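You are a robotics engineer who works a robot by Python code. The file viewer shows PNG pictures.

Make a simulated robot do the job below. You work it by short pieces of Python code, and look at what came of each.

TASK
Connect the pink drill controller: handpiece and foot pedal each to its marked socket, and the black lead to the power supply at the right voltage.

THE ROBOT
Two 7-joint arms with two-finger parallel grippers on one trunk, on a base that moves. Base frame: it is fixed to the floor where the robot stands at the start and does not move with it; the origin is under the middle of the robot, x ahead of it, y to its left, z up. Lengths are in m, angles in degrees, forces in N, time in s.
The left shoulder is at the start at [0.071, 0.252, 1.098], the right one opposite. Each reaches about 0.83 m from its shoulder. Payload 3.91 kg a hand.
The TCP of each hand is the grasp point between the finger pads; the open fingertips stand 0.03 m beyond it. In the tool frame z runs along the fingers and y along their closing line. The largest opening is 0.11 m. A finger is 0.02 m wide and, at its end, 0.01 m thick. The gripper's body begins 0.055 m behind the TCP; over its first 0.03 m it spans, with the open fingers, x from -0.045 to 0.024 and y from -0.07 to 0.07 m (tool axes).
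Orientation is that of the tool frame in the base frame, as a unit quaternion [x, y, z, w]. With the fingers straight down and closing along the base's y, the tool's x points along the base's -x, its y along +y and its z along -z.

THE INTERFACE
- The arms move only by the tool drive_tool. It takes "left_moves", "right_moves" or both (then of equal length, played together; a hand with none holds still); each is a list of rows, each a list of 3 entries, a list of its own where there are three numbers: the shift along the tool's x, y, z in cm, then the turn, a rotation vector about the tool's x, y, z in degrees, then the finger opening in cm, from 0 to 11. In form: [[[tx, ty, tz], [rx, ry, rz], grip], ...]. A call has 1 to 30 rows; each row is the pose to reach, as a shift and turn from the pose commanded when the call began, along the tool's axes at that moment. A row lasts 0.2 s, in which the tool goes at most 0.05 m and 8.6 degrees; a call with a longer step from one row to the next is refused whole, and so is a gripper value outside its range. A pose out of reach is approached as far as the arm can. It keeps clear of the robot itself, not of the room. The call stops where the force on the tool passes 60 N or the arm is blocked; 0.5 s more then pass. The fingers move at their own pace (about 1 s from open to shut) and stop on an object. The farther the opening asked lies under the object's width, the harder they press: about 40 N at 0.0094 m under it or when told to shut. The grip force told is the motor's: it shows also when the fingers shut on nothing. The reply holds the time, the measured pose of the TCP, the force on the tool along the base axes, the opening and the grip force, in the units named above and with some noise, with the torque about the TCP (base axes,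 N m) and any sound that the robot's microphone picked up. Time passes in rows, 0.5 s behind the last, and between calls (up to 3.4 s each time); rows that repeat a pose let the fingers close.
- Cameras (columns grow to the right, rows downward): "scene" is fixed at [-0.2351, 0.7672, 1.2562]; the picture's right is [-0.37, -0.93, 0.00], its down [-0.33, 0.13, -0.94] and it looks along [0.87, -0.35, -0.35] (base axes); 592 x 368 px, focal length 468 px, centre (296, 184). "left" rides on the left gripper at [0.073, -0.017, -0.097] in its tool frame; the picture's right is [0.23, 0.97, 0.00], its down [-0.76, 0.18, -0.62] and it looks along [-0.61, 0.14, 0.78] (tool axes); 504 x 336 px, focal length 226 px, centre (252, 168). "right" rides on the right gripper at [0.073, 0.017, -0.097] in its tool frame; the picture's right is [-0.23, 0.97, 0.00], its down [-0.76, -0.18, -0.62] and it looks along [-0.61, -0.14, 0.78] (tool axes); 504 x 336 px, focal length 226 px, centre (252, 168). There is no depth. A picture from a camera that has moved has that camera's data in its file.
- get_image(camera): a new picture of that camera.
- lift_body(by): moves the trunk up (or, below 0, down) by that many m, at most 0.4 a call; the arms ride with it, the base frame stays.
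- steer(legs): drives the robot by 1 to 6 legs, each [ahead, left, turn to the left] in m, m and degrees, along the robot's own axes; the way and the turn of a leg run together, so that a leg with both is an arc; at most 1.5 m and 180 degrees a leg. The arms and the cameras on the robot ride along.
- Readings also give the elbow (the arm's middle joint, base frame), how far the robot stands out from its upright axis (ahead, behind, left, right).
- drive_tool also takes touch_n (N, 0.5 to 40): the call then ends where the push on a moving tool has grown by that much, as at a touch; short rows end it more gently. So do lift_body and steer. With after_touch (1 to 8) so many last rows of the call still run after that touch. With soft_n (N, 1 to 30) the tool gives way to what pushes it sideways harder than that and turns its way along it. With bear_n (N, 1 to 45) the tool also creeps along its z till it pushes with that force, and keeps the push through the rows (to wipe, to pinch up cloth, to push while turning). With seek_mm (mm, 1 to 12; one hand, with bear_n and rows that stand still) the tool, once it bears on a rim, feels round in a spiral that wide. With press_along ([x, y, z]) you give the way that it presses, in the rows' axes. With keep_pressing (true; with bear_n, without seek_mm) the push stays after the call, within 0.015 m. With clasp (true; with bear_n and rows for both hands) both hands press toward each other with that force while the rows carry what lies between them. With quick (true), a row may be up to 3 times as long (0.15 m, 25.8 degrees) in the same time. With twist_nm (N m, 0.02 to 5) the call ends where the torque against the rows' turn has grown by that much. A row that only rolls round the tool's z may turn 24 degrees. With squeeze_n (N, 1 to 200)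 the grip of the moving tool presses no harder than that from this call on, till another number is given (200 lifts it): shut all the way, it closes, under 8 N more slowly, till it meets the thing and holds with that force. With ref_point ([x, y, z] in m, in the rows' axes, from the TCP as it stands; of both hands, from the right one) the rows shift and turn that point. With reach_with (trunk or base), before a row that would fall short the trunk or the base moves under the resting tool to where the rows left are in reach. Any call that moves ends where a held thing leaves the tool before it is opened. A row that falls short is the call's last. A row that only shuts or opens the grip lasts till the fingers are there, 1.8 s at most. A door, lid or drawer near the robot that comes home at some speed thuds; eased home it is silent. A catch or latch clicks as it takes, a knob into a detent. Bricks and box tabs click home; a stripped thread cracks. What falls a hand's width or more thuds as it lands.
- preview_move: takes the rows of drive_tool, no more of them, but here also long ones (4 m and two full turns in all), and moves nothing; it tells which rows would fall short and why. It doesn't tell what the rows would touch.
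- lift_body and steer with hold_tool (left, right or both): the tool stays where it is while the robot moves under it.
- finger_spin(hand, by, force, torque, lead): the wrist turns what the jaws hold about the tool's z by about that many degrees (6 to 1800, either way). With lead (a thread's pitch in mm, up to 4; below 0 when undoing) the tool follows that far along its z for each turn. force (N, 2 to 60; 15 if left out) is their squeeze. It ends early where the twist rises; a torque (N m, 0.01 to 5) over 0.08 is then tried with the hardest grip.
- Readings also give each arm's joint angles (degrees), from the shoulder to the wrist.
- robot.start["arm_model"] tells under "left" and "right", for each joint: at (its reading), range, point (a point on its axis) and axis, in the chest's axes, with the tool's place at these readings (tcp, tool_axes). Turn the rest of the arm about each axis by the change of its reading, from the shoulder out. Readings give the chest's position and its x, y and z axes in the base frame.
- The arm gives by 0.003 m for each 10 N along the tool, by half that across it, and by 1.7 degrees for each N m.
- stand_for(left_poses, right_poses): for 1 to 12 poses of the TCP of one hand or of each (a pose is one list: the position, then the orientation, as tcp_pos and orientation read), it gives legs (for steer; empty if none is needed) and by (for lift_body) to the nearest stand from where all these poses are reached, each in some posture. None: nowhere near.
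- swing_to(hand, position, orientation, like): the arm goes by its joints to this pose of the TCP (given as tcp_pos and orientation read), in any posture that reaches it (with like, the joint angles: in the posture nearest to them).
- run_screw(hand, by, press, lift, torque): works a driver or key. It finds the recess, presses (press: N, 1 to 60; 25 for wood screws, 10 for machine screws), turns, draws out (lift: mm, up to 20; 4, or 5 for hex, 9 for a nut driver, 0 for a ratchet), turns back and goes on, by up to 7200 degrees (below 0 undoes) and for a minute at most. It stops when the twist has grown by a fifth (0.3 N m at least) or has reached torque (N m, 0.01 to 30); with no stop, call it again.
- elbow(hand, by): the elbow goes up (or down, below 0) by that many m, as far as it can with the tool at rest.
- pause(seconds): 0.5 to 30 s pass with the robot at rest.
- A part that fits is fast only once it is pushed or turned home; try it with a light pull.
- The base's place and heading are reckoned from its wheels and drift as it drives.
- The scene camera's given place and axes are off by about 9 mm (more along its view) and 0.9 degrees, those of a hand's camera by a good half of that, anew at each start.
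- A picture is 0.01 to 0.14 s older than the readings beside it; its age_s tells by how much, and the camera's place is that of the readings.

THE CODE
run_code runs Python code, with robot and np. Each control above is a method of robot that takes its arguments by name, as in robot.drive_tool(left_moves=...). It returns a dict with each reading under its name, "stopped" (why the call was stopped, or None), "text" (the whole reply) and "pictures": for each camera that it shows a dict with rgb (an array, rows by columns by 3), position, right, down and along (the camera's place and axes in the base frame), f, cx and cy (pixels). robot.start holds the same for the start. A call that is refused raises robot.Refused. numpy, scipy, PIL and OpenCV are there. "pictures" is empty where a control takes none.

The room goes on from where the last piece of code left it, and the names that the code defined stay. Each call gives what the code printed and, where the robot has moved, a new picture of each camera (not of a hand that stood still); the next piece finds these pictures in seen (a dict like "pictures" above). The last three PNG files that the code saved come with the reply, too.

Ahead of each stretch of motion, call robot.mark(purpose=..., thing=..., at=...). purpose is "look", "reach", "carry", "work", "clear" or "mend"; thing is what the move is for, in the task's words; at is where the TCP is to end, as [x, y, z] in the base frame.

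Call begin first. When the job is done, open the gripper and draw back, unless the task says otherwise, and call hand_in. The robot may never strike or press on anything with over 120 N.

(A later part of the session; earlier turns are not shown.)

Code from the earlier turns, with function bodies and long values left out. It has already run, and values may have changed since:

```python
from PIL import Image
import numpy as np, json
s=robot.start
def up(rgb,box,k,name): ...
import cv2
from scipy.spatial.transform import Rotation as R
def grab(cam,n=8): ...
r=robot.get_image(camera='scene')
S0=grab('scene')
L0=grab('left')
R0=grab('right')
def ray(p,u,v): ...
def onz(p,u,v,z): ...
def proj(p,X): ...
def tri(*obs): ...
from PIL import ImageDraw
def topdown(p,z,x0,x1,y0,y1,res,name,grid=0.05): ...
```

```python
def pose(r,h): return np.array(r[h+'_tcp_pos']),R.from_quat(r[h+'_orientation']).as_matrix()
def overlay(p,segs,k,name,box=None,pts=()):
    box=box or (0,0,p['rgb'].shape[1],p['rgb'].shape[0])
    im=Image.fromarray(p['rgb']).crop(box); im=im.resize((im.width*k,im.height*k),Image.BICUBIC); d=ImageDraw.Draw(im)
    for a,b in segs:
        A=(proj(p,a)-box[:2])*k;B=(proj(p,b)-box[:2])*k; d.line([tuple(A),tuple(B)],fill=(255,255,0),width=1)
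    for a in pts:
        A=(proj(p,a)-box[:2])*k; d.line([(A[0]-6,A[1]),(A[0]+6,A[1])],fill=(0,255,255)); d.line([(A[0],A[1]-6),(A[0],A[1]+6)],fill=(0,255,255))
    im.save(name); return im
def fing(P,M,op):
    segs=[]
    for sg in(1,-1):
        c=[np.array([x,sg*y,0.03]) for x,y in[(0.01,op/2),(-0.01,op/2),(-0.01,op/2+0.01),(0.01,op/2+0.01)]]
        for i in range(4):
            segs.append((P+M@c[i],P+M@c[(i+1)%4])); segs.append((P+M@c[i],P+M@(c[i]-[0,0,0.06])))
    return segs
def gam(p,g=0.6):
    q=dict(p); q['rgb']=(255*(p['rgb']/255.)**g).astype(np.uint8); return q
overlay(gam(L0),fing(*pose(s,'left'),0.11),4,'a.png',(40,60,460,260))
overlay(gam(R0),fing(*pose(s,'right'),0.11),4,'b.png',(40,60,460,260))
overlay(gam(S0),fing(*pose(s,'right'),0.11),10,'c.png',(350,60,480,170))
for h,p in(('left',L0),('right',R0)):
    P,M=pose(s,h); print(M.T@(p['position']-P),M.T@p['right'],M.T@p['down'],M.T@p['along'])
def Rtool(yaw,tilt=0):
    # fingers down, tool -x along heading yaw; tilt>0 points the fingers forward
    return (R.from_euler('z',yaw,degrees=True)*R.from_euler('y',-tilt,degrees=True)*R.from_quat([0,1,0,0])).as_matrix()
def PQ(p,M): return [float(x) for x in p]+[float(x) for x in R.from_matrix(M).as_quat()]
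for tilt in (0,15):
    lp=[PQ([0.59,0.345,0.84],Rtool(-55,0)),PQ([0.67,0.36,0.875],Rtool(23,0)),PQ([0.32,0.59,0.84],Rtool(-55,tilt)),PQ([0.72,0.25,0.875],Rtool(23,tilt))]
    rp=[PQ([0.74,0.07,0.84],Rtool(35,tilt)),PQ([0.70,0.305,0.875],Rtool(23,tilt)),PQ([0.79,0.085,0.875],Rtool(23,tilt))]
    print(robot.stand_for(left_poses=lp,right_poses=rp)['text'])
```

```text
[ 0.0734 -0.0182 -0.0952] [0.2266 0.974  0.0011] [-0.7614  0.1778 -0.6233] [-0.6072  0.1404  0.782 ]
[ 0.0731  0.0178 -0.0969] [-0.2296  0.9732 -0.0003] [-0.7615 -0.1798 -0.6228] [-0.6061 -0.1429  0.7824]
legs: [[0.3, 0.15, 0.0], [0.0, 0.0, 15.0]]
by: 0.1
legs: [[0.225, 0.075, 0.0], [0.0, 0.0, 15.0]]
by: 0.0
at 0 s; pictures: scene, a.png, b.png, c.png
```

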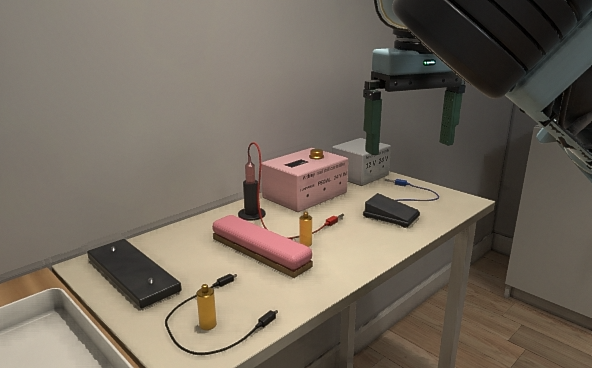

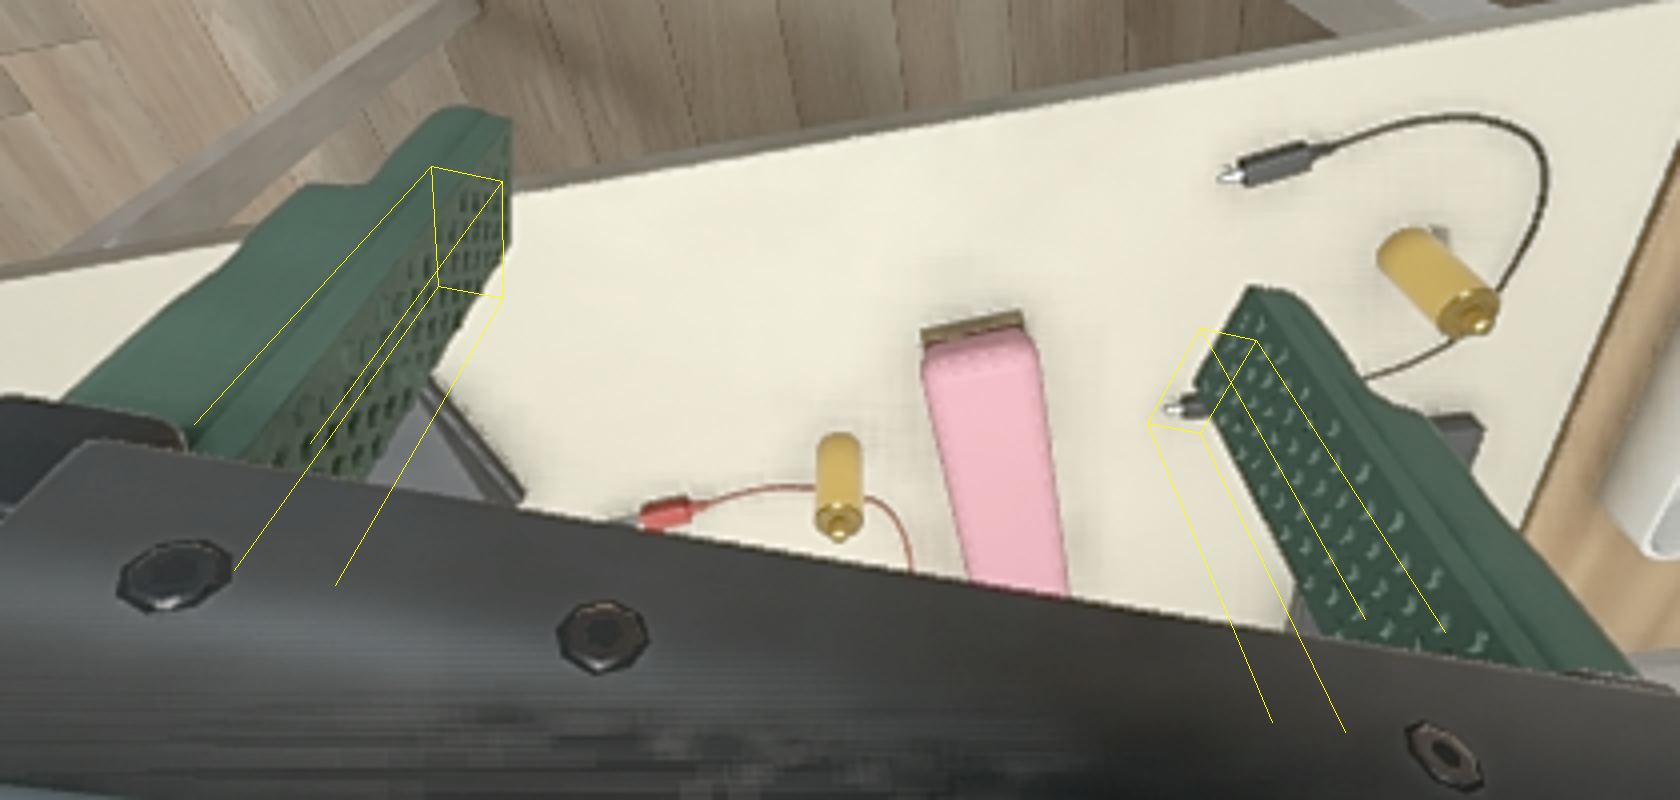

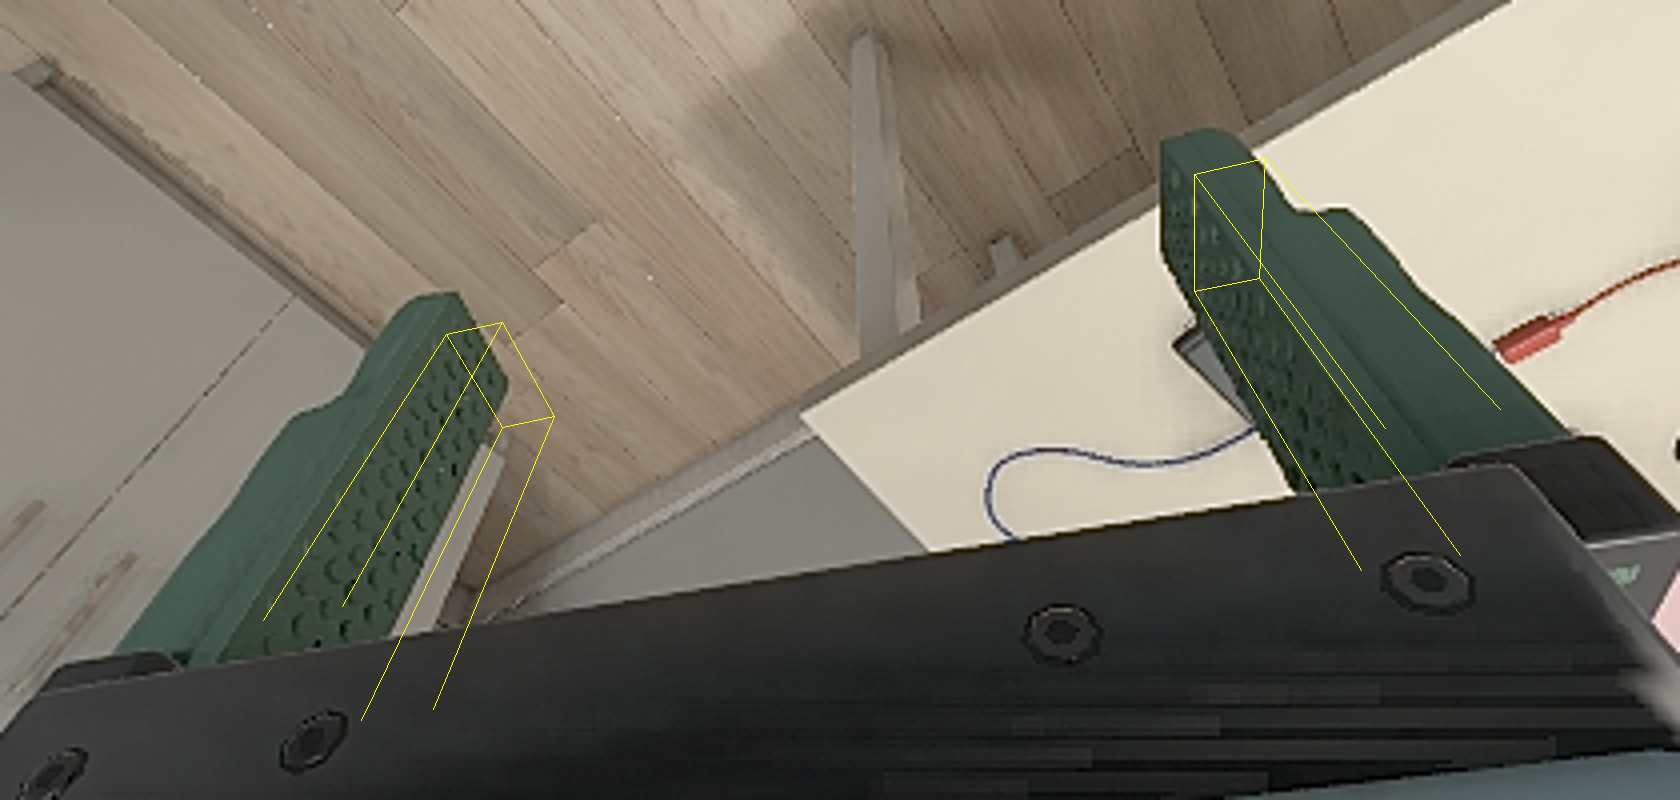

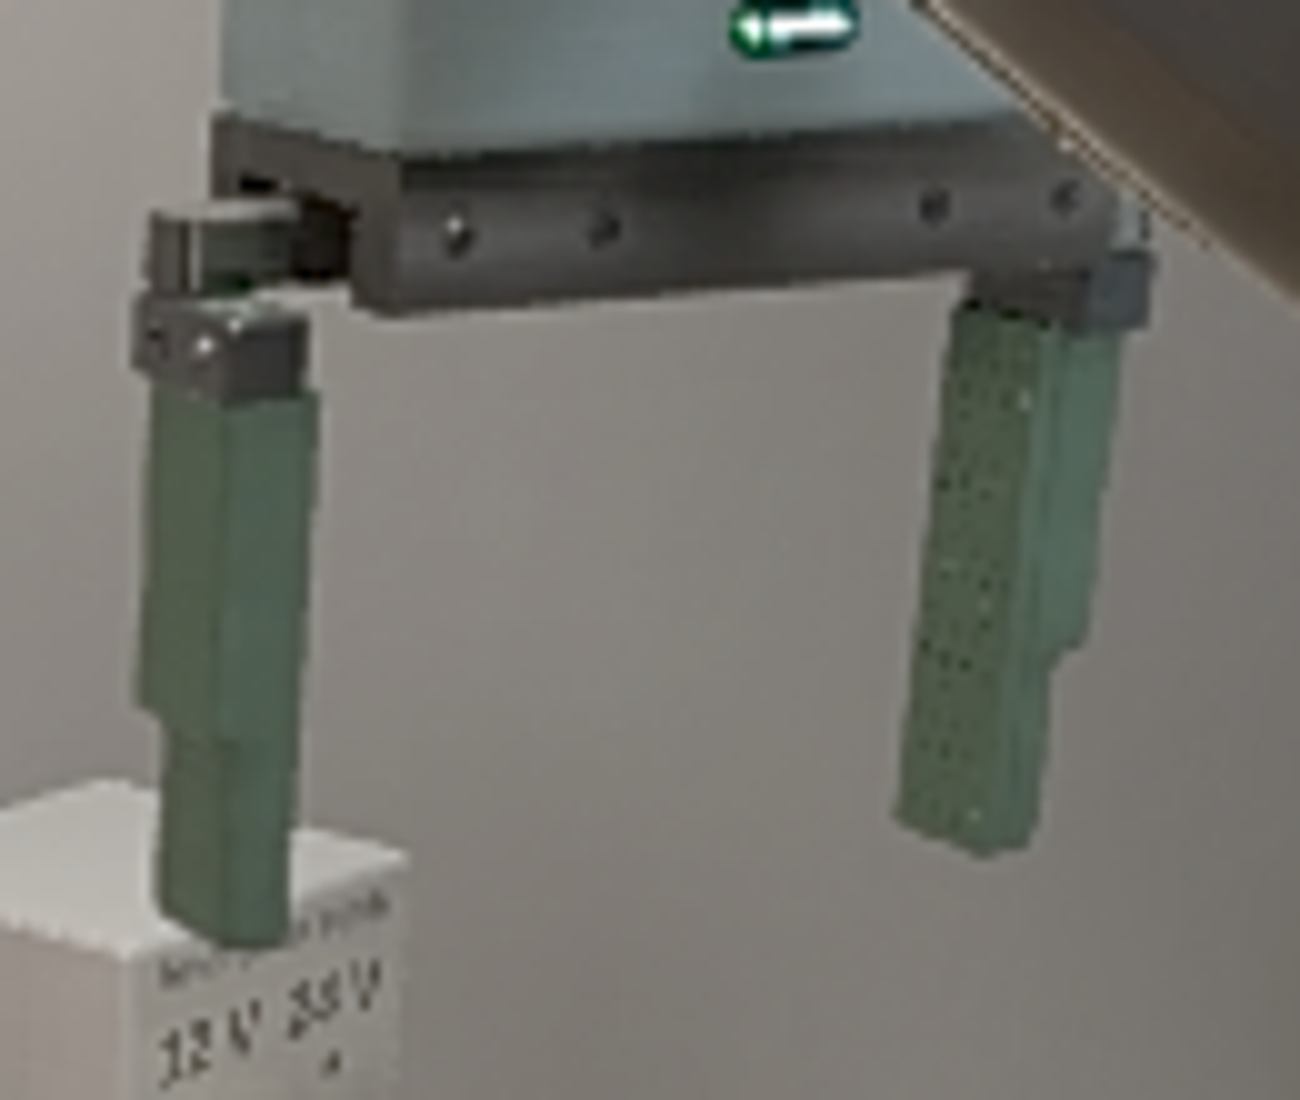

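```python
def zoom(p,box,k,name=None,g=0.6,step=10):
    im=Image.fromarray(gam(p,g)['rgb']).crop(box); im=im.resize((im.width*k,im.height*k),Image.BICUBIC); d=ImageDraw.Draw(im)
    for u in range(int(np.ceil(box[0]/step)*step),box[2],step):
        d.line([((u-box[0])*k,0),((u-box[0])*k,8)],fill=(255,0,0)); d.text(((u-box[0])*k+2,8),str(u),fill=(255,0,0))
    for v in range(int(np.ceil(box[1]/step)*step),box[3],step):
        d.line([(0,(v-box[1])*k),(8,(v-box[1])*k)],fill=(255,0,0)); d.text((10,(v-box[1])*k-4),str(v),fill=(255,0,0))
    if name: im.save(name)
    return im
def tile(ims,name,cols=2):
    w=max(i.width for i in ims);h=max(i.height for i in ims);rows=(len(ims)+cols-1)//cols
    T=Image.new('RGB',(w*cols,h*rows))
    for j,i in enumerate(ims): T.paste(i,((j%cols)*w,(j//cols)*h))
    T.save(name)
tile([zoom(L0,(120,80,190,150),10),zoom(L0,(320,120,390,190),10),zoom(R0,(120,120,190,190),10),zoom(R0,(320,80,390,150),10)],'a.png')
overlay(gam(S0),fing(*pose(s,'left'),0.11),10,'c.png',(350,60,480,170))
for i in range(3):
    p=robot.get_image(camera='left')['pictures']['left']; print(p['position'],p['along'])
```

```text
[0.2074 0.3784 1.1935] [ 0.6075  0.1392 -0.782 ]
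[0.2074 0.3784 1.1935] [ 0.6075  0.1392 -0.782 ]
[0.2074 0.3784 1.1935] [ 0.6075  0.1392 -0.782 ]
at 0 s; pictures: a.png, c.png
```

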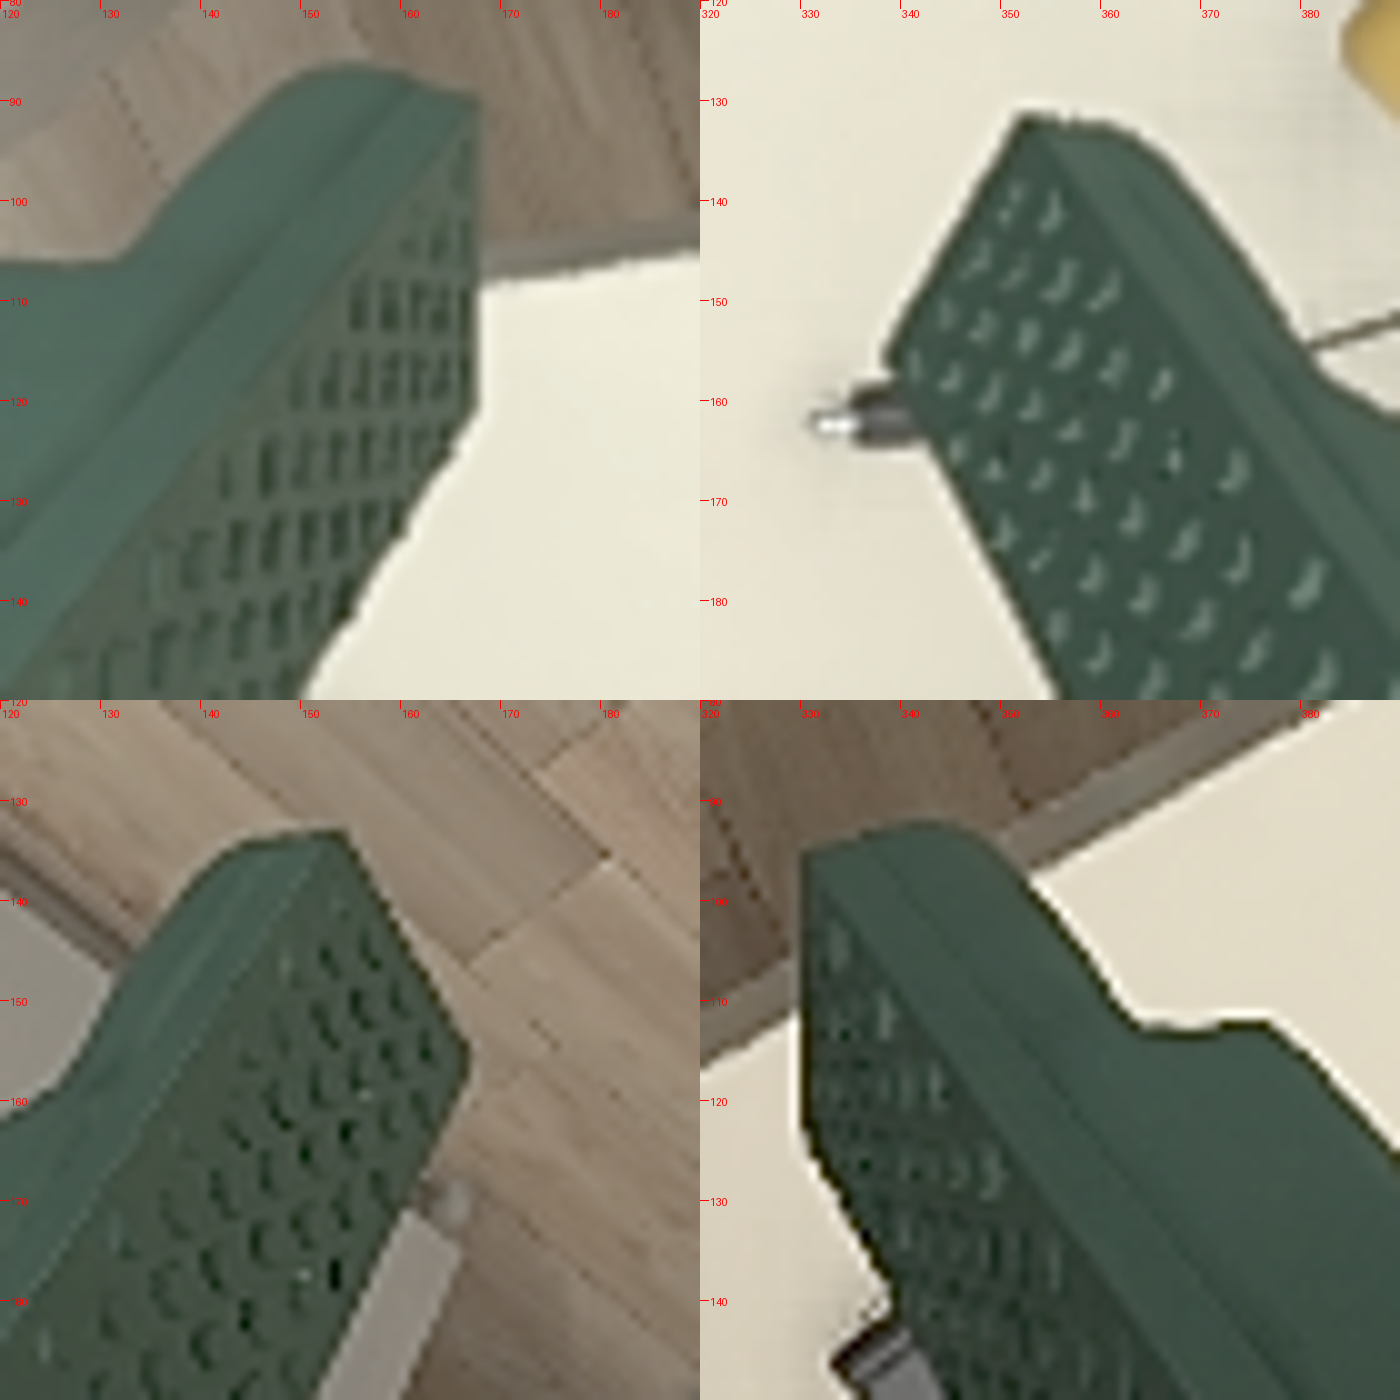

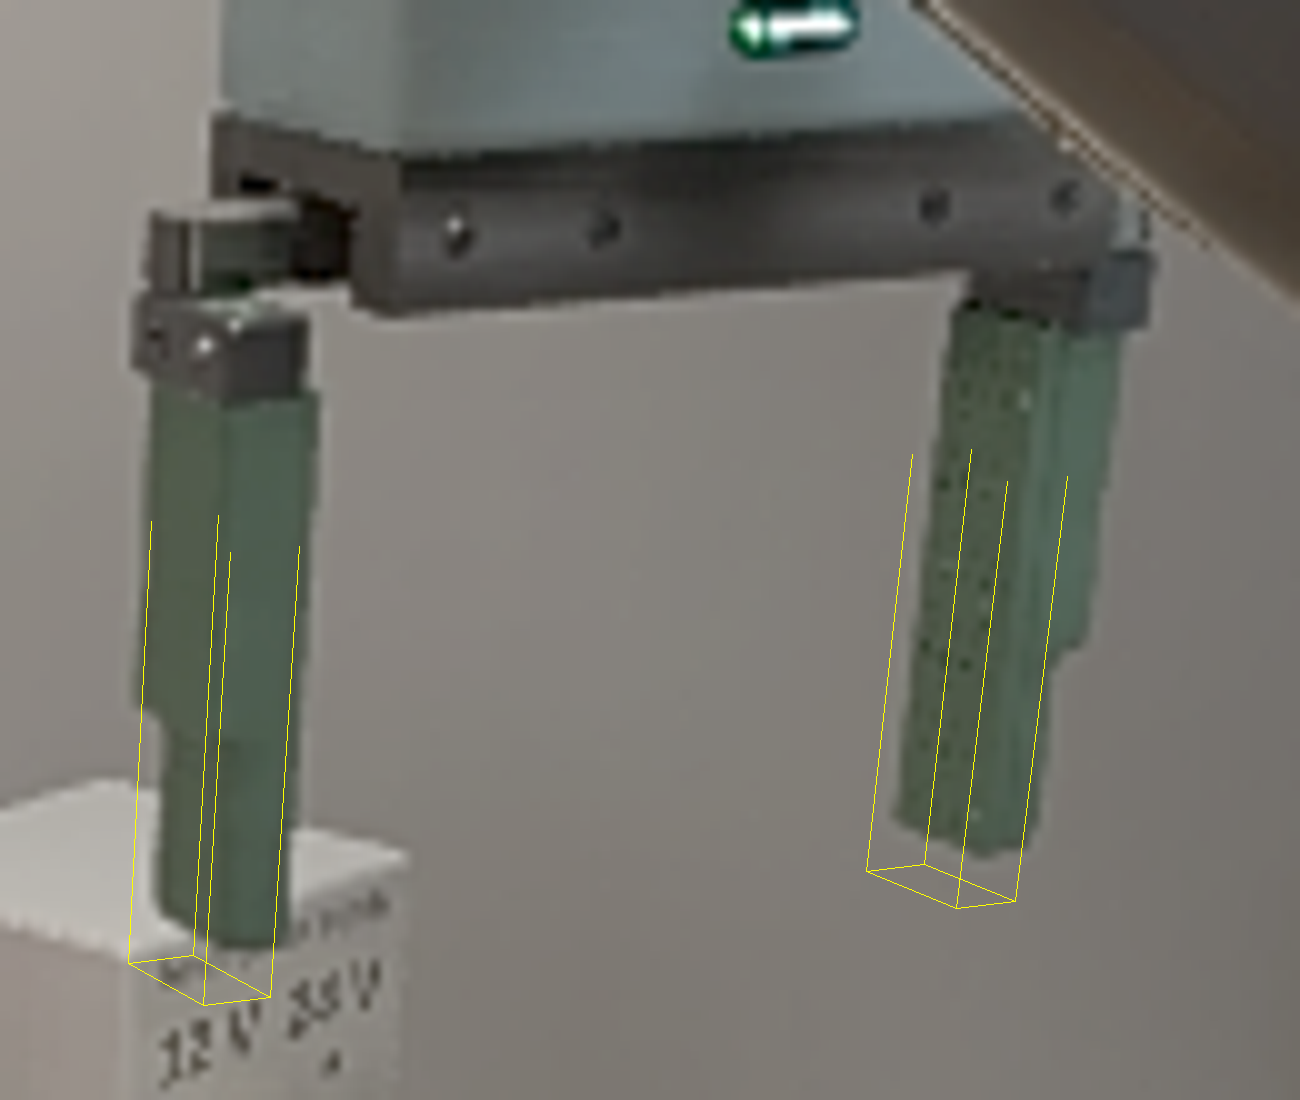

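```python
from scipy.optimize import least_squares
from scipy.ndimage import map_coordinates
def edgefit(p,A,B,n=25,w=3.0):
    g=p['rgb'].astype(float); A=np.array(A,float);B=np.array(B,float);t=(B-A)/np.linalg.norm(B-A);nn=np.array([-t[1],t[0]]);out=[]
    ss=np.arange(-w,w+.01,0.1)
    for f in np.linspace(0,1,n):
        c=A+(B-A)*f; prof=0
        for dt in(-1,0,1):
            P=c+dt*t+ss[:,None]*nn
            prof=prof+np.stack([map_coordinates(g[...,k],[P[:,1]-.5,P[:,0]-.5],order=1) for k in range(3)],1)
        gr=np.linalg.norm(np.diff(prof,axis=0),axis=1); gr=np.clip(gr-0.3*gr.max(),0,None)
        out.append(c+nn*((gr*(ss[:-1]+.05)).sum()/gr.sum()))
    return np.array(out)
def linefit(P):
    for it in range(3):
        c=P.mean(0);t=np.linalg.svd(P-c)[2][0];nn=np.array([-t[1],t[0]]);e=(P-c)@nn
        P2=P[np.abs(e)<max(2*e.std(),0.15)]
        if it<2:P=P2
    s_=(P-c)@t; return c+t*s_.min(),c+t*s_.max(),e.std()
def nominal(h):
    sg=-1 if h=='left' else 1
    p=L0 if h=='left' else R0; P,M=pose(s,h)
    C=np.stack([M.T@p['right'],M.T@p['down'],M.T@p['along']],1); U,_,V=np.linalg.svd(C)
    return np.array([0.073,sg*0.017,-0.097]),U@V
NOM={h:nominal(h) for h in('left','right')}
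EL=dict(rail1=linefit(edgefit(L0,(175,188),(345,213.5))) ,railtop=linefit(edgefit(L0,(20,256),(480,303),w=5)),
        f1=linefit(edgefit(L0,(166,123),(151,149))),f2=linefit(edgefit(L0,(344,167),(363,203))))
ER=dict(rail1=linefit(edgefit(R0,(170,215),(358,184))),railtop=linefit(edgefit(R0,(20,297),(460,249),w=5)),
        f1=linefit(edgefit(R0,(166,159),(140,216))),f2=linefit(edgefit(R0,(331,125),(363,181))))
for p,E,n in((L0,EL,'a.png'),(R0,ER,'b.png')):
    print(E); im=zoom(p,(0,0,504,336),3,step=50); d=ImageDraw.Draw(im)
    for a,b,_ in E.values(): d.line([tuple(a*3),tuple(b*3)],fill=(255,255,0))
    im.save(n)
```

```text
{'rail1': (array([175.0421, 187.7156]), array([344.7429, 215.2119]), np.float64(0.07503442970819287)), 'railtop': (array([ 39.328 , 256.3618]), array([479.9148, 303.8409]), np.float64(0.237269825588251)), 'f1': (array([166.4711, 123.275 ]), array([150.6555, 148.7972]), np.float64(0.12144999293562032)), 'f2': (array([343.9349, 167.0341]), array([362.6177, 203.2021]), np.float64(0.06328295941668471))}
{'rail1': (array([177.7421, 213.1597]), array([358.129 , 184.7744]), np.float64(0.12467859695527274)), 'railtop': (array([ 20.0132, 297.1172]), array([441.4326, 248.8596]), np.float64(0.10822754075645241)), 'f1': (array([166.232, 159.103]), array([139.0853, 215.5818]), np.float64(0.07366238690414846)), 'f2': (array([330.8224, 125.1004]), array([362.2412, 181.4335]), np.float64(0.2141449351624609))}
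at 0 s; pictures: a.png, b.png
```

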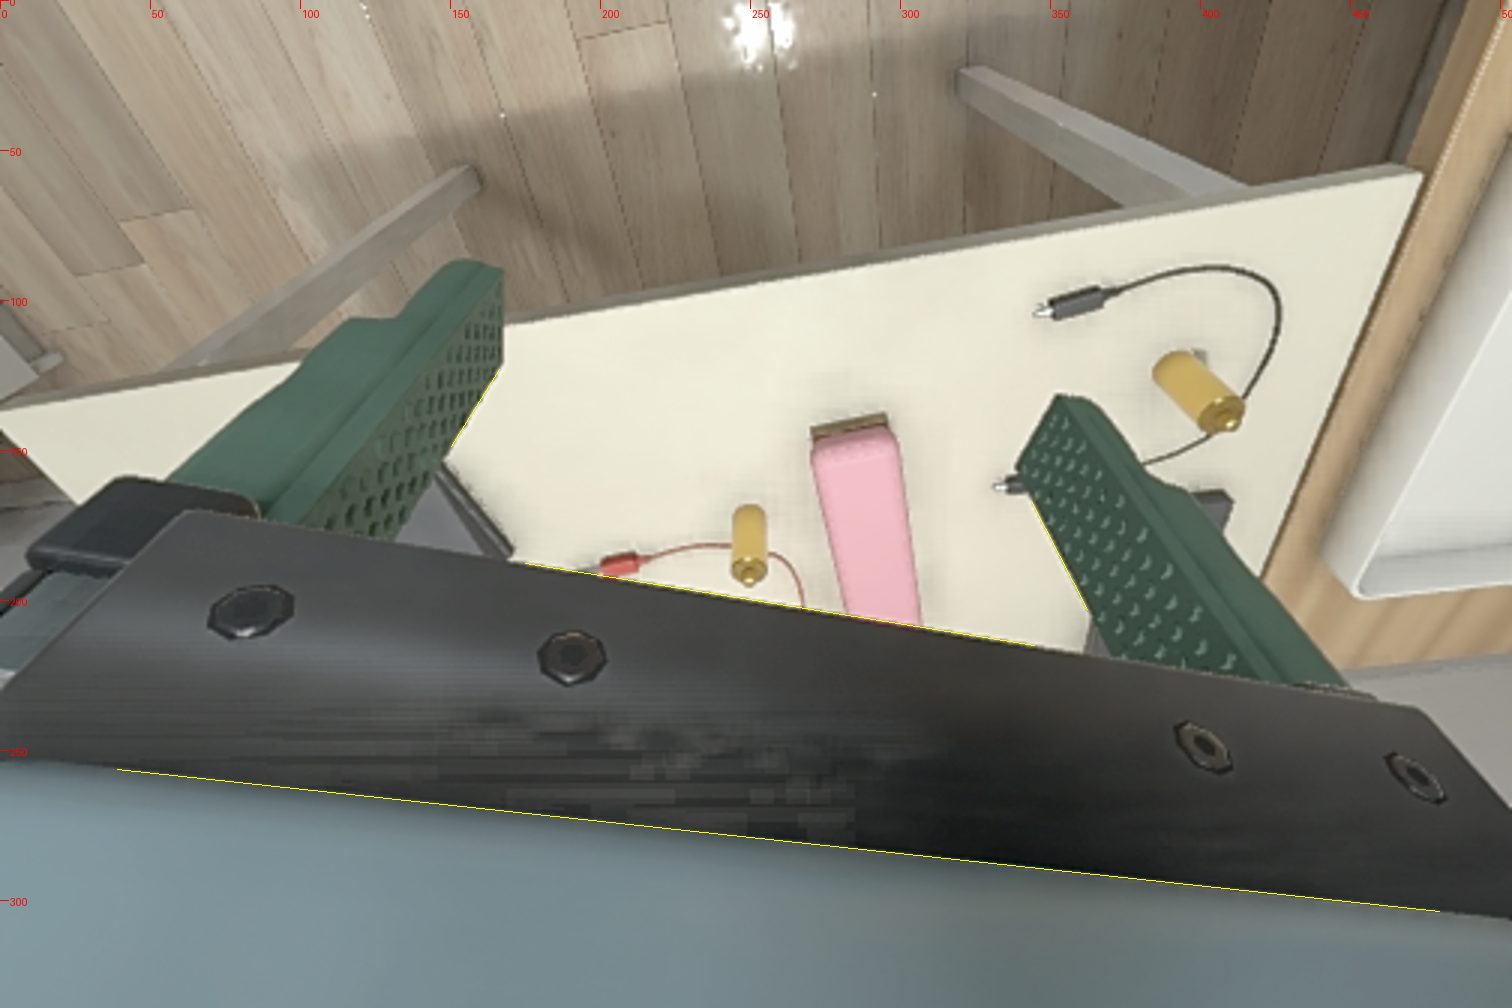

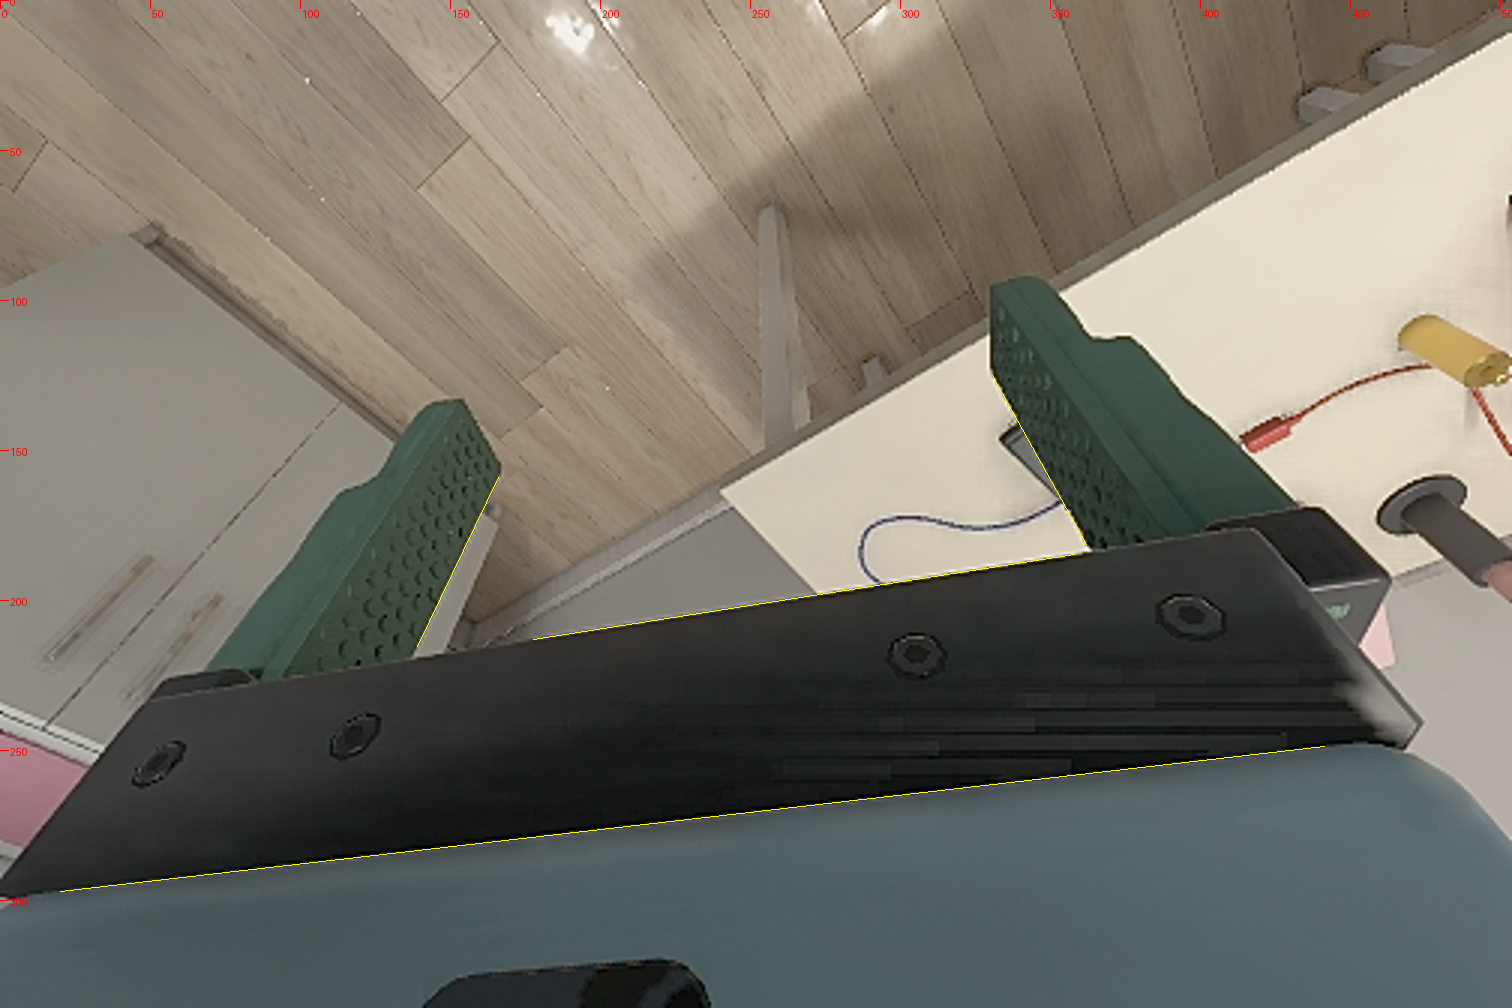

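```python
FC={'left':[((1,-1),(167.7,89.7)),((-1,-1),(167.8,121)),((1,1),(352.3,131.0)),((-1,1),(338.2,155.7))],
    'right':[((1,-1),(154.0,132.7)),((-1,-1),(167.2,156.5)),((1,1),(330.0,95.2)),((-1,1),(330.2,123.7))]}
SC={'left':np.array([(251,611),(572,657),(1204,748),(1417,777)])/3,'right':np.array([(159,764),(355,735),(916,654),(1190,616)])/3}
ED={'left':EL,'right':ER}
def camtool(h,d):
    c,C=NOM[h]; return c+d[:3]/1000,R.from_rotvec(np.radians(d[3:6])).as_matrix()@C
def pj(c,C,X,f=226.3,cx=252,cy=168):
    q=C.T@(np.array(X)-c); return np.array([cx+f*q[0]/q[2],cy+f*q[1]/q[2]])
def linres(c,C,X1,X2,E):
    a=pj(c,C,X1);b=pj(c,C,X2);t=(b-a)/np.linalg.norm(b-a);n=np.array([-t[1],t[0]]); return [(E[0]-a)@n,(E[1]-a)@n]
g0=np.array([10,0,30,14,-62,24,44,14,-55,20,-80.])
def gripres(h,d,g):
    w,x0,zt,sx,sz,y1,y2,rx,rz,tx,tz=g/1000; c,C=camtool(h,d); r=[]
    for (a,b),uv in FC[h]: r+=list((pj(c,C,[x0+a*w,b*.055,zt])-uv)/0.5)
    for y,uv in zip((-y2,-y1,y1,y2),SC[h]): r+=list((pj(c,C,[sx,y,sz])-uv)/0.5)
    E=ED[h]
    r+=list(np.array(linres(c,C,[rx,-.03,rz],[rx,.03,rz],E['rail1']))/0.25)
    r+=list(np.array(linres(c,C,[tx,-.03,tz],[tx,.03,tz],E['railtop']))/0.7)
    r+=list(np.array(linres(c,C,[x0-w,-.055,0],[x0-w,-.055,.03],E['f1']))/0.4)
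    r+=list(np.array(linres(c,C,[x0-w,.055,0],[x0-w,.055,.03],E['f2']))/0.4)
    r+=list(d[:3]/3.5)+list(d[3:]/0.4)
    return r
def gprior(g): return list((g-g0)/np.array([1,0.3,0.5,10,10,10,10,10,10,10,10]))+[(g[3]-g[7])/0.7]
def res(x): return np.array(gripres('left',x[:6],x[12:])+gripres('right',x[6:12],x[12:])+gprior(x[12:]))
o=least_squares(res,np.r_[np.zeros(12),g0]); print(o.x[:6],o.x[6:12],o.x[12:],o.cost); print(o.fun.round(1))
print(np.sqrt(np.diag(np.linalg.inv(o.jac.T@o.jac))))
CAL={'left':o.x[:6].copy(),'right':o.x[6:12].copy()}; G=o.x[12:].copy()
```

```text
[-10.7346  -4.2728   4.4323  -0.3057   0.0187  -0.2577] [-4.9896  4.9641  0.4182 -0.0688 -0.7385 -0.4452] [  9.539    0.0994  29.8814  23.0035 -62.5633  24.842   45.2594  23.0022
 -54.5173  19.8828 -72.0717] 15.198055517933375
[ 0.7  0.2  0.1  0.1  0.  -0.3 -0.5 -0.3 -0.1 -0.1 -0.  -0.1  0.1 -0.6
 -0.1  0.4 -0.3  0.1  0.1 -0.3 -0.   0.   0.  -0.1 -3.1 -1.2  1.3 -0.8
  0.  -0.6 -0.1  0.3  0.6 -0.3  0.  -0.1  0.2  1.2  0.1 -0.4 -0.2  0.2
 -0.1  0.7 -0.  -0.1 -0.3  0.4 -0.2  0.4  0.2  0.3  0.2 -0.6 -1.4  1.4
  0.1 -0.2 -1.8 -1.1 -0.5  0.3 -0.2  0.9 -0.1  0.1  0.1  0.9  0.  -0.
  0.8  0. ]
[0.4899 0.3056 0.5934 0.0854 0.2021 0.105  0.4904 0.3298 0.6049 0.091
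 0.2014 0.1122 0.0957 0.2975 0.4886 0.5209 0.6051 0.2135 0.3546 0.8592
 0.9038 5.1452 2.5919]
at 0 s; pictures: none, as the robot has not moved
```

```python
def toolfrompic(h,p):
    c,C=NOM[h]; Cw=np.stack([p['right'],p['down'],p['along']],1); U,_,V=np.linalg.svd(Cw); M=U@V@C.T
    return p['position']-M@c,M
def calpic(h,p,d=None,PM=None):
    P,M=PM if PM is not None else toolfrompic(h,p); c,C=camtool(h,CAL[h] if d is None else d); q=dict(p); W=M@C
    q.update(position=P+M@c,right=W[:,0],down=W[:,1],along=W[:,2],P=P,M=M); return q
def scenepic(p,d):
    W=R.from_rotvec(np.radians(d[3:6])).as_matrix()@np.stack([S0['right'],S0['down'],S0['along']],1); q=dict(p)
    q.update(position=S0['position']+d[:3]/1000,right=W[:,0],down=W[:,1],along=W[:,2]); return q
print(toolfrompic('left',L0)[0],toolfrompic('right',R0)[0])
Lc=calpic('left',L0);Rc=calpic('right',R0)
pts={'b1':dict(S=(614/3,860/3),L=(1231/3,423/3)),'b2':dict(S=(918/3,641/3),L=(750/3,579/3),R=(230+1355/5,628/5)),
'A':dict(S=(802/3,955/3),L=(1076/3,302/3)),'At':dict(S=(831/3,935/3),L=(1036/3,313/3)),'Bt':dict(S=(708/3,826/3),L=(331.3,162.3)),
'red':dict(S=(995/3,661/3),L=(620/3,565/3),R=(230+960/5,724/5)),'tc':dict(S=(1484/3,604/3),R=(230+50/5,820/5)),
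'rest':dict(S=(884/3,831/3),L=(886/3,414/3))}
names=list(pts)
Pl,Ml=pose(s,'left')
fingS=[(Pl+Ml@[-.0095,-.055,.03],(350+89.4,60+81.8)),(Pl+Ml@[.0095,-.055,.03],(350+98.5,60+85.8)),(Pl+Ml@[.0095,.055,.03],(350+28.7,60+94.3)),(Pl+Ml@[.023,.0453,-.0626],(350+45.6,60+23.5)),(Pl+Ml@[.023,-.0453,-.0626],(350+106.5,60+19.7))]
tedge={'S':[(1484/3,604/3),(740/3,1078/3)],'L':[(1421/3,175/3),(505/3,325/3),(0,411/3)],'R':[(230+50/5,820/5),(230+1369/5,55/5)]}
def res2(x):
    cams=dict(S=scenepic(S0,x[:6]),L=Lc,R=Rc);X=x[7:].reshape(-1,3);r=[]
    for n,Xi in zip(names,X):
        for c,uv in pts[n].items(): r+=list((proj(cams[c],Xi)-uv)/0.6)
    for Xi,uv in fingS: r+=list((proj(cams['S'],Xi)-uv)/0.8)
    r+=[(X[names.index(k)][2]-x[6])/0.001 for k in('tc','rest')]+[(X[names.index(k)][2]-x[6]-0.006)/0.002 for k in('A','At','Bt','red')]
    r+=list(x[:3]/8)+list(x[3:6]/0.6); return np.array(r)
X0=[tri(*[(dict(S=S0,L=Lc,R=Rc)[c],*uv) for c,uv in pts[n].items()])[0] for n in names]
o=least_squares(res2,np.r_[np.zeros(6),0.81,np.ravel(X0)],x_scale='jac'); print(o.x[:7],o.cost,o.fun.round(1))
for n,X in zip(names,o.x[7:].reshape(-1,3)):print(n,X)
SD=o.x[:6].copy();ZT=o.x[6];Sc=scenepic(S0,SD)
for c,p in (('L',Lc),('R',Rc)):
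    e=[onz(p,*uv,ZT) for uv in tedge[c]]; print(e,np.degrees(np.arctan2(*(e[0]-e[1])[[1,0]])))
for n,(u,v) in dict(c1=(297.5,211.7),c2=(346.7,192.5),c3=(262.7,197.7),s1=(361.5,185.8),s2=(389,175.5)).items(): print(n,onz(Sc,u,v,ZT))
topdown(Sc,ZT+0.006,0.15,1.05,-0.15,0.9,0.00075,'a.png')
```

```text
[0.2804 0.3953 1.0965] [0.2982 0.0154 1.1458]
[ 0.9462 -1.3545 -2.2155  0.1199  0.5496  0.2927  0.8032] 5.2833608987466 [ 0.3  0.3  0.2  0.5 -0.1 -0.2 -0.   1.1 -0.4 -1.1  0.2  0.1  0.2  0.3
  0.1 -0.2  0.2  0.   0.1 -0.4  0.2 -0.1  0.   0.4 -0.2  0.4  0.1 -0.1
  0.3  0.   0.3  0.2 -0.8  0.4 -0.9 -0.5 -0.4  0.1 -1.  -0.5 -0.2 -0.3
  0.8  0.3  0.4 -0.1 -0.1  0.6 -0.2 -0.5 -0.6  0.2  0.1 -0.2 -0.3  0.2
  0.9  0.5]
b1 [0.3521 0.6774 0.8687]
b2 [0.5308 0.4449 0.8693]
A [0.3256 0.5921 0.8088]
At [0.3369 0.5728 0.8082]
Bt [0.4608 0.6055 0.808 ]
red [0.5957 0.3566 0.8095]
tc [ 0.5617 -0.0648  0.8031]
rest [0.4239 0.5108 0.8038]
[array([0.2229, 0.7366, 0.8032]), array([0.418 , 0.2681, 0.8032]), array([ 0.5535, -0.0518,  0.8032])] 112.60384964098374
[array([ 0.5611, -0.0651,  0.8032]), array([0.3534, 0.4273, 0.8032])] -67.13799174090192
c1 [0.6787 0.4039 0.8032]
c2 [0.742  0.2448 0.8032]
c3 [0.7866 0.4536 0.8032]
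s1 [0.7694 0.1872 0.8032]
s2 [0.811  0.0777 0.8032]
at 0 s; pictures: a.png
```

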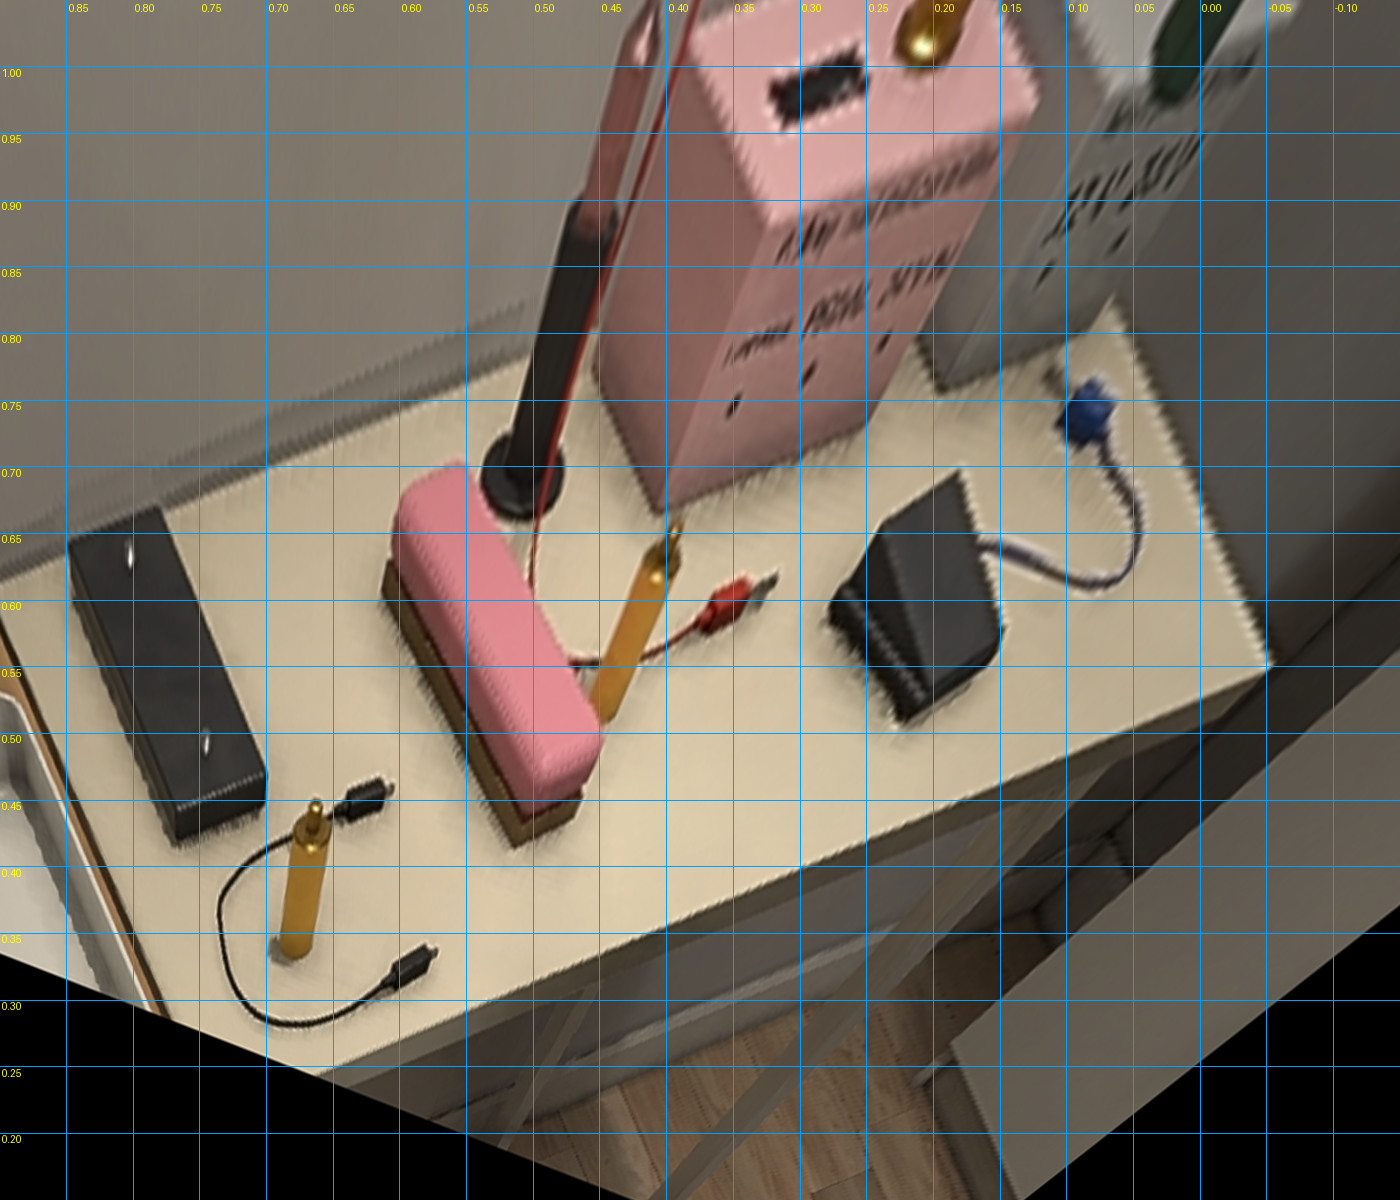

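```python
TH=22.7
def TF(th=None):
    t=np.radians(TH if th is None else th); return np.array([[np.cos(t),-np.sin(t),0],[np.sin(t),np.cos(t),0],[0,0,1]])
def toT(X): return TF().T@np.array(X)
def frT(X): return TF()@np.array(X)
def ona(p,u,v,a):
    o,d=ray(p,u,v); n=TF()[:,0]; return o+d*(a-o@n)/(d@n)
for n,uv in dict(k1=(307.7,195.5),k2=(324.3,189.1),k3=(340.2,182.9),v12=(370.8,171.2),v24=(383.2,166.3),ctop1=(297.7,176),ctop2=(348,158.8),stop=(362.5,156)).items(): print(n,toT(ona(Sc,*uv,0.7805)))
for n,uv in dict(blue=(1203/3,547/3),bluetip=(220+990/6,120+360/6),blueend=(220+1135/6,120+383/6),red=(995/3,661/3),redtip=(220+742/6,120+568/6),A=(802/3,955/3),B=(676/3,840/3)).items(): print(n,toT(onz(Sc,*uv,ZT+.006)))
for n,uv in dict(p1=(1090/3,648/3),p2=(1219/3,682/3),p3=(1258/3,648/3),hp=(755/3,641/3)).items(): print(n,toT(onz(Sc,*uv,ZT)))
AM=s['arm_model']
def fk(h,q):
    m=AM[h]; Rr=np.eye(3);t=np.zeros(3);pts=[]
    for i in range(7):
        p=np.array(m['point'][i]);ax=np.array(m['axis'][i]);ax=ax/np.linalg.norm(ax); pts.append(Rr@p+t)
        Ri=R.from_rotvec(ax*np.radians(q[i]-m['at'][i])).as_matrix(); t=t+Rr@(p-Ri@p); Rr=Rr@Ri
    return Rr@np.array(m['tcp'])+t,Rr@np.array(m['tool_axes']).T,pts
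def chest(r): return np.array(r['chest position']),np.array(r['chest axes']).T
def ik(h,P,M,ch,q0,w=0.002):
    cp,cM=ch; rg=np.array(AM[h]['range'])
    def f(q):
        p,m,_=fk(h,q); return np.r_[(cp+cM@p-P)*100,R.from_matrix(M.T@cM@m).as_rotvec()*20,w*(q-q0)]
    o=least_squares(f,np.clip(q0,rg[:,0]+2.1,rg[:,1]-2.1),bounds=(rg[:,0]+2,rg[:,1]-2)); return o.x,np.linalg.norm(o.fun[:6])
cp,cM=chest(s)
for h in('left','right'):
    p,m,_=fk(h,AM[h]['at']); print(cp+cM@p,(cM@m).round(3).tolist())
def chestat(a,b,hd):
    Z=TF(hd); return frT([a,b,0])+Z@cp,Z@cM
for a0 in(0.12,0.16):
  ch=chestat(a0,0,22.7)
  for h,seq in(('left',[((.687,.099,.834),-80),((.765,.08,.865),0),((.53,.42,.834),-78),((.66,.4,.834),-85),((.6,.45,1.2),-60),((.65,-.15,1.2),0),((.765,-.03,.865),0)]),('right',[((.71,-.2,.834),25),((.765,.025,.865),0),((.765,-.21,.865),0)])):
    q=np.array(AM[h]['at'])
    for X,yaw in seq:
        q,e=ik(h,frT(X),Rtool(TH+yaw),ch,q); print(a0,h,X,q.round(0),round(e,2),toT(ch[0]+ch[1]@fk(h,q)[2][3]).round(2))
```

```text
k1 [0.7805 0.0793 0.8349]
k2 [0.7805 0.0226 0.8352]
k3 [ 0.7805 -0.0354  0.8356]
v12 [ 0.7805 -0.1588  0.8357]
v24 [ 0.7805 -0.2137  0.8363]
ctop1 [0.7805 0.1119 0.8915]
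ctop2 [ 0.7805 -0.0617  0.8924]
stop [ 0.7805 -0.1193  0.8868]
blue [ 0.716  -0.2071  0.8092]
bluetip [ 0.7557 -0.1908  0.8092]
blueend [ 0.6949 -0.2132  0.8092]
red [0.6887 0.0975 0.8092]
redtip [0.6895 0.0563 0.8092]
A [0.5288 0.4209 0.8092]
B [0.6578 0.4044 0.8092]
p1 [0.6623 0.0198 0.8032]
p2 [ 0.5627 -0.0016  0.8032]
p3 [ 0.5746 -0.0714  0.8032]
hp [0.8468 0.1935 0.8032]
[0.2828 0.3966 1.097 ] [[-1.0, 0.002, -0.0], [0.002, 1.0, 0.0], [0.0, 0.0, -1.0]]
[0.2996 0.0145 1.1456] [[-1.0, 0.0, 0.0], [0.0, 1.0, 0.001], [-0.0, 0.001, -1.0]]
0.12 left (0.687, 0.099, 0.834) [-64. 145.  83.  97.  85. -71. -17.] 5.5 [0.48 0.42 1.07]
0.12 left (0.765, 0.08, 0.865) [-64. 145.  88.  90.  85. -67.  56.] 9.82 [0.48 0.42 1.08]
0.12 left (0.53, 0.42, 0.834) [-64.  99.  81. 117.  83. -79. -41.] 0.0 [0.27 0.58 1.09]
0.12 left (0.66, 0.4, 0.834) [-64. 120.  83.  90.  88. -79. -55.] 0.0 [0.38 0.53 1.08]
0.12 left (0.6, 0.45, 1.2) [  -6.  124.   61.   77.  114. -113.  -42.] 0.0 [0.33 0.51 1.26]
0.12 left (0.65, -0.15, 1.2) [-30. 145.  90. 108. 115. -57.  76.] 23.13 [0.44 0.42 1.24]
0.12 left (0.765, -0.03, 0.865) [-64. 145.  86.  98.  83. -55.  64.] 16.65 [0.48 0.42 1.08]
0.12 right (0.71, -0.2, 0.834) [ 114.   33.  -93.   81.  -94.   83. -157.] 0.0 [ 0.49 -0.41  1.06]
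0.12 right (0.765, 0.025, 0.865) [ 116.  -14.  -91.   25.  -92.   86. -141.] 0.01 [ 0.51 -0.14  1.07]
0.12 right (0.765, -0.21, 0.865) [ 116.   26.  -91.   63.  -92.   86. -143.] 0.0 [ 0.5  -0.37  1.08]
0.16 left (0.687, 0.099, 0.834) [-64. 145.  83. 103.  84. -74. -12.] 4.02 [0.52 0.42 1.07]
0.16 left (0.765, 0.08, 0.865) [-64. 145.  88.  95.  85. -71.  60.] 7.98 [0.52 0.42 1.08]
0.16 left (0.53, 0.42, 0.834) [-64.  93.  80. 125.  82. -78. -40.] 0.0 [0.28 0.58 1.09]
0.16 left (0.66, 0.4, 0.834) [-64. 114.  82. 100.  87. -79. -51.] 0.0 [0.39 0.54 1.08]
0.16 left (0.6, 0.45, 1.2) [   3.  120.   54.   86.  117. -113.  -38.] 0.0 [0.33 0.53 1.26]
0.16 left (0.65, -0.15, 1.2) [-27. 145.  90. 111. 118. -58.  79.] 22.16 [0.48 0.42 1.26]
0.16 left (0.765, -0.03, 0.865) [-64. 145.  86. 102.  83. -58.  68.] 15.06 [0.52 0.42 1.08]
0.16 right (0.71, -0.2, 0.834) [ 113.   38.  -93.   92.  -96.   83. -150.] 0.0 [ 0.51 -0.43  1.06]
0.16 right (0.765, 0.025, 0.865) [ 116.   -3.  -91.   52.  -93.   87. -126.] 0.0 [ 0.56 -0.21  1.07]
0.16 right (0.765, -0.21, 0.865) [ 116.   33.  -91.   78.  -93.   86. -135.] 0.0 [ 0.53 -0.41  1.08]
at 0 s; pictures: none, as the robot has not moved
```

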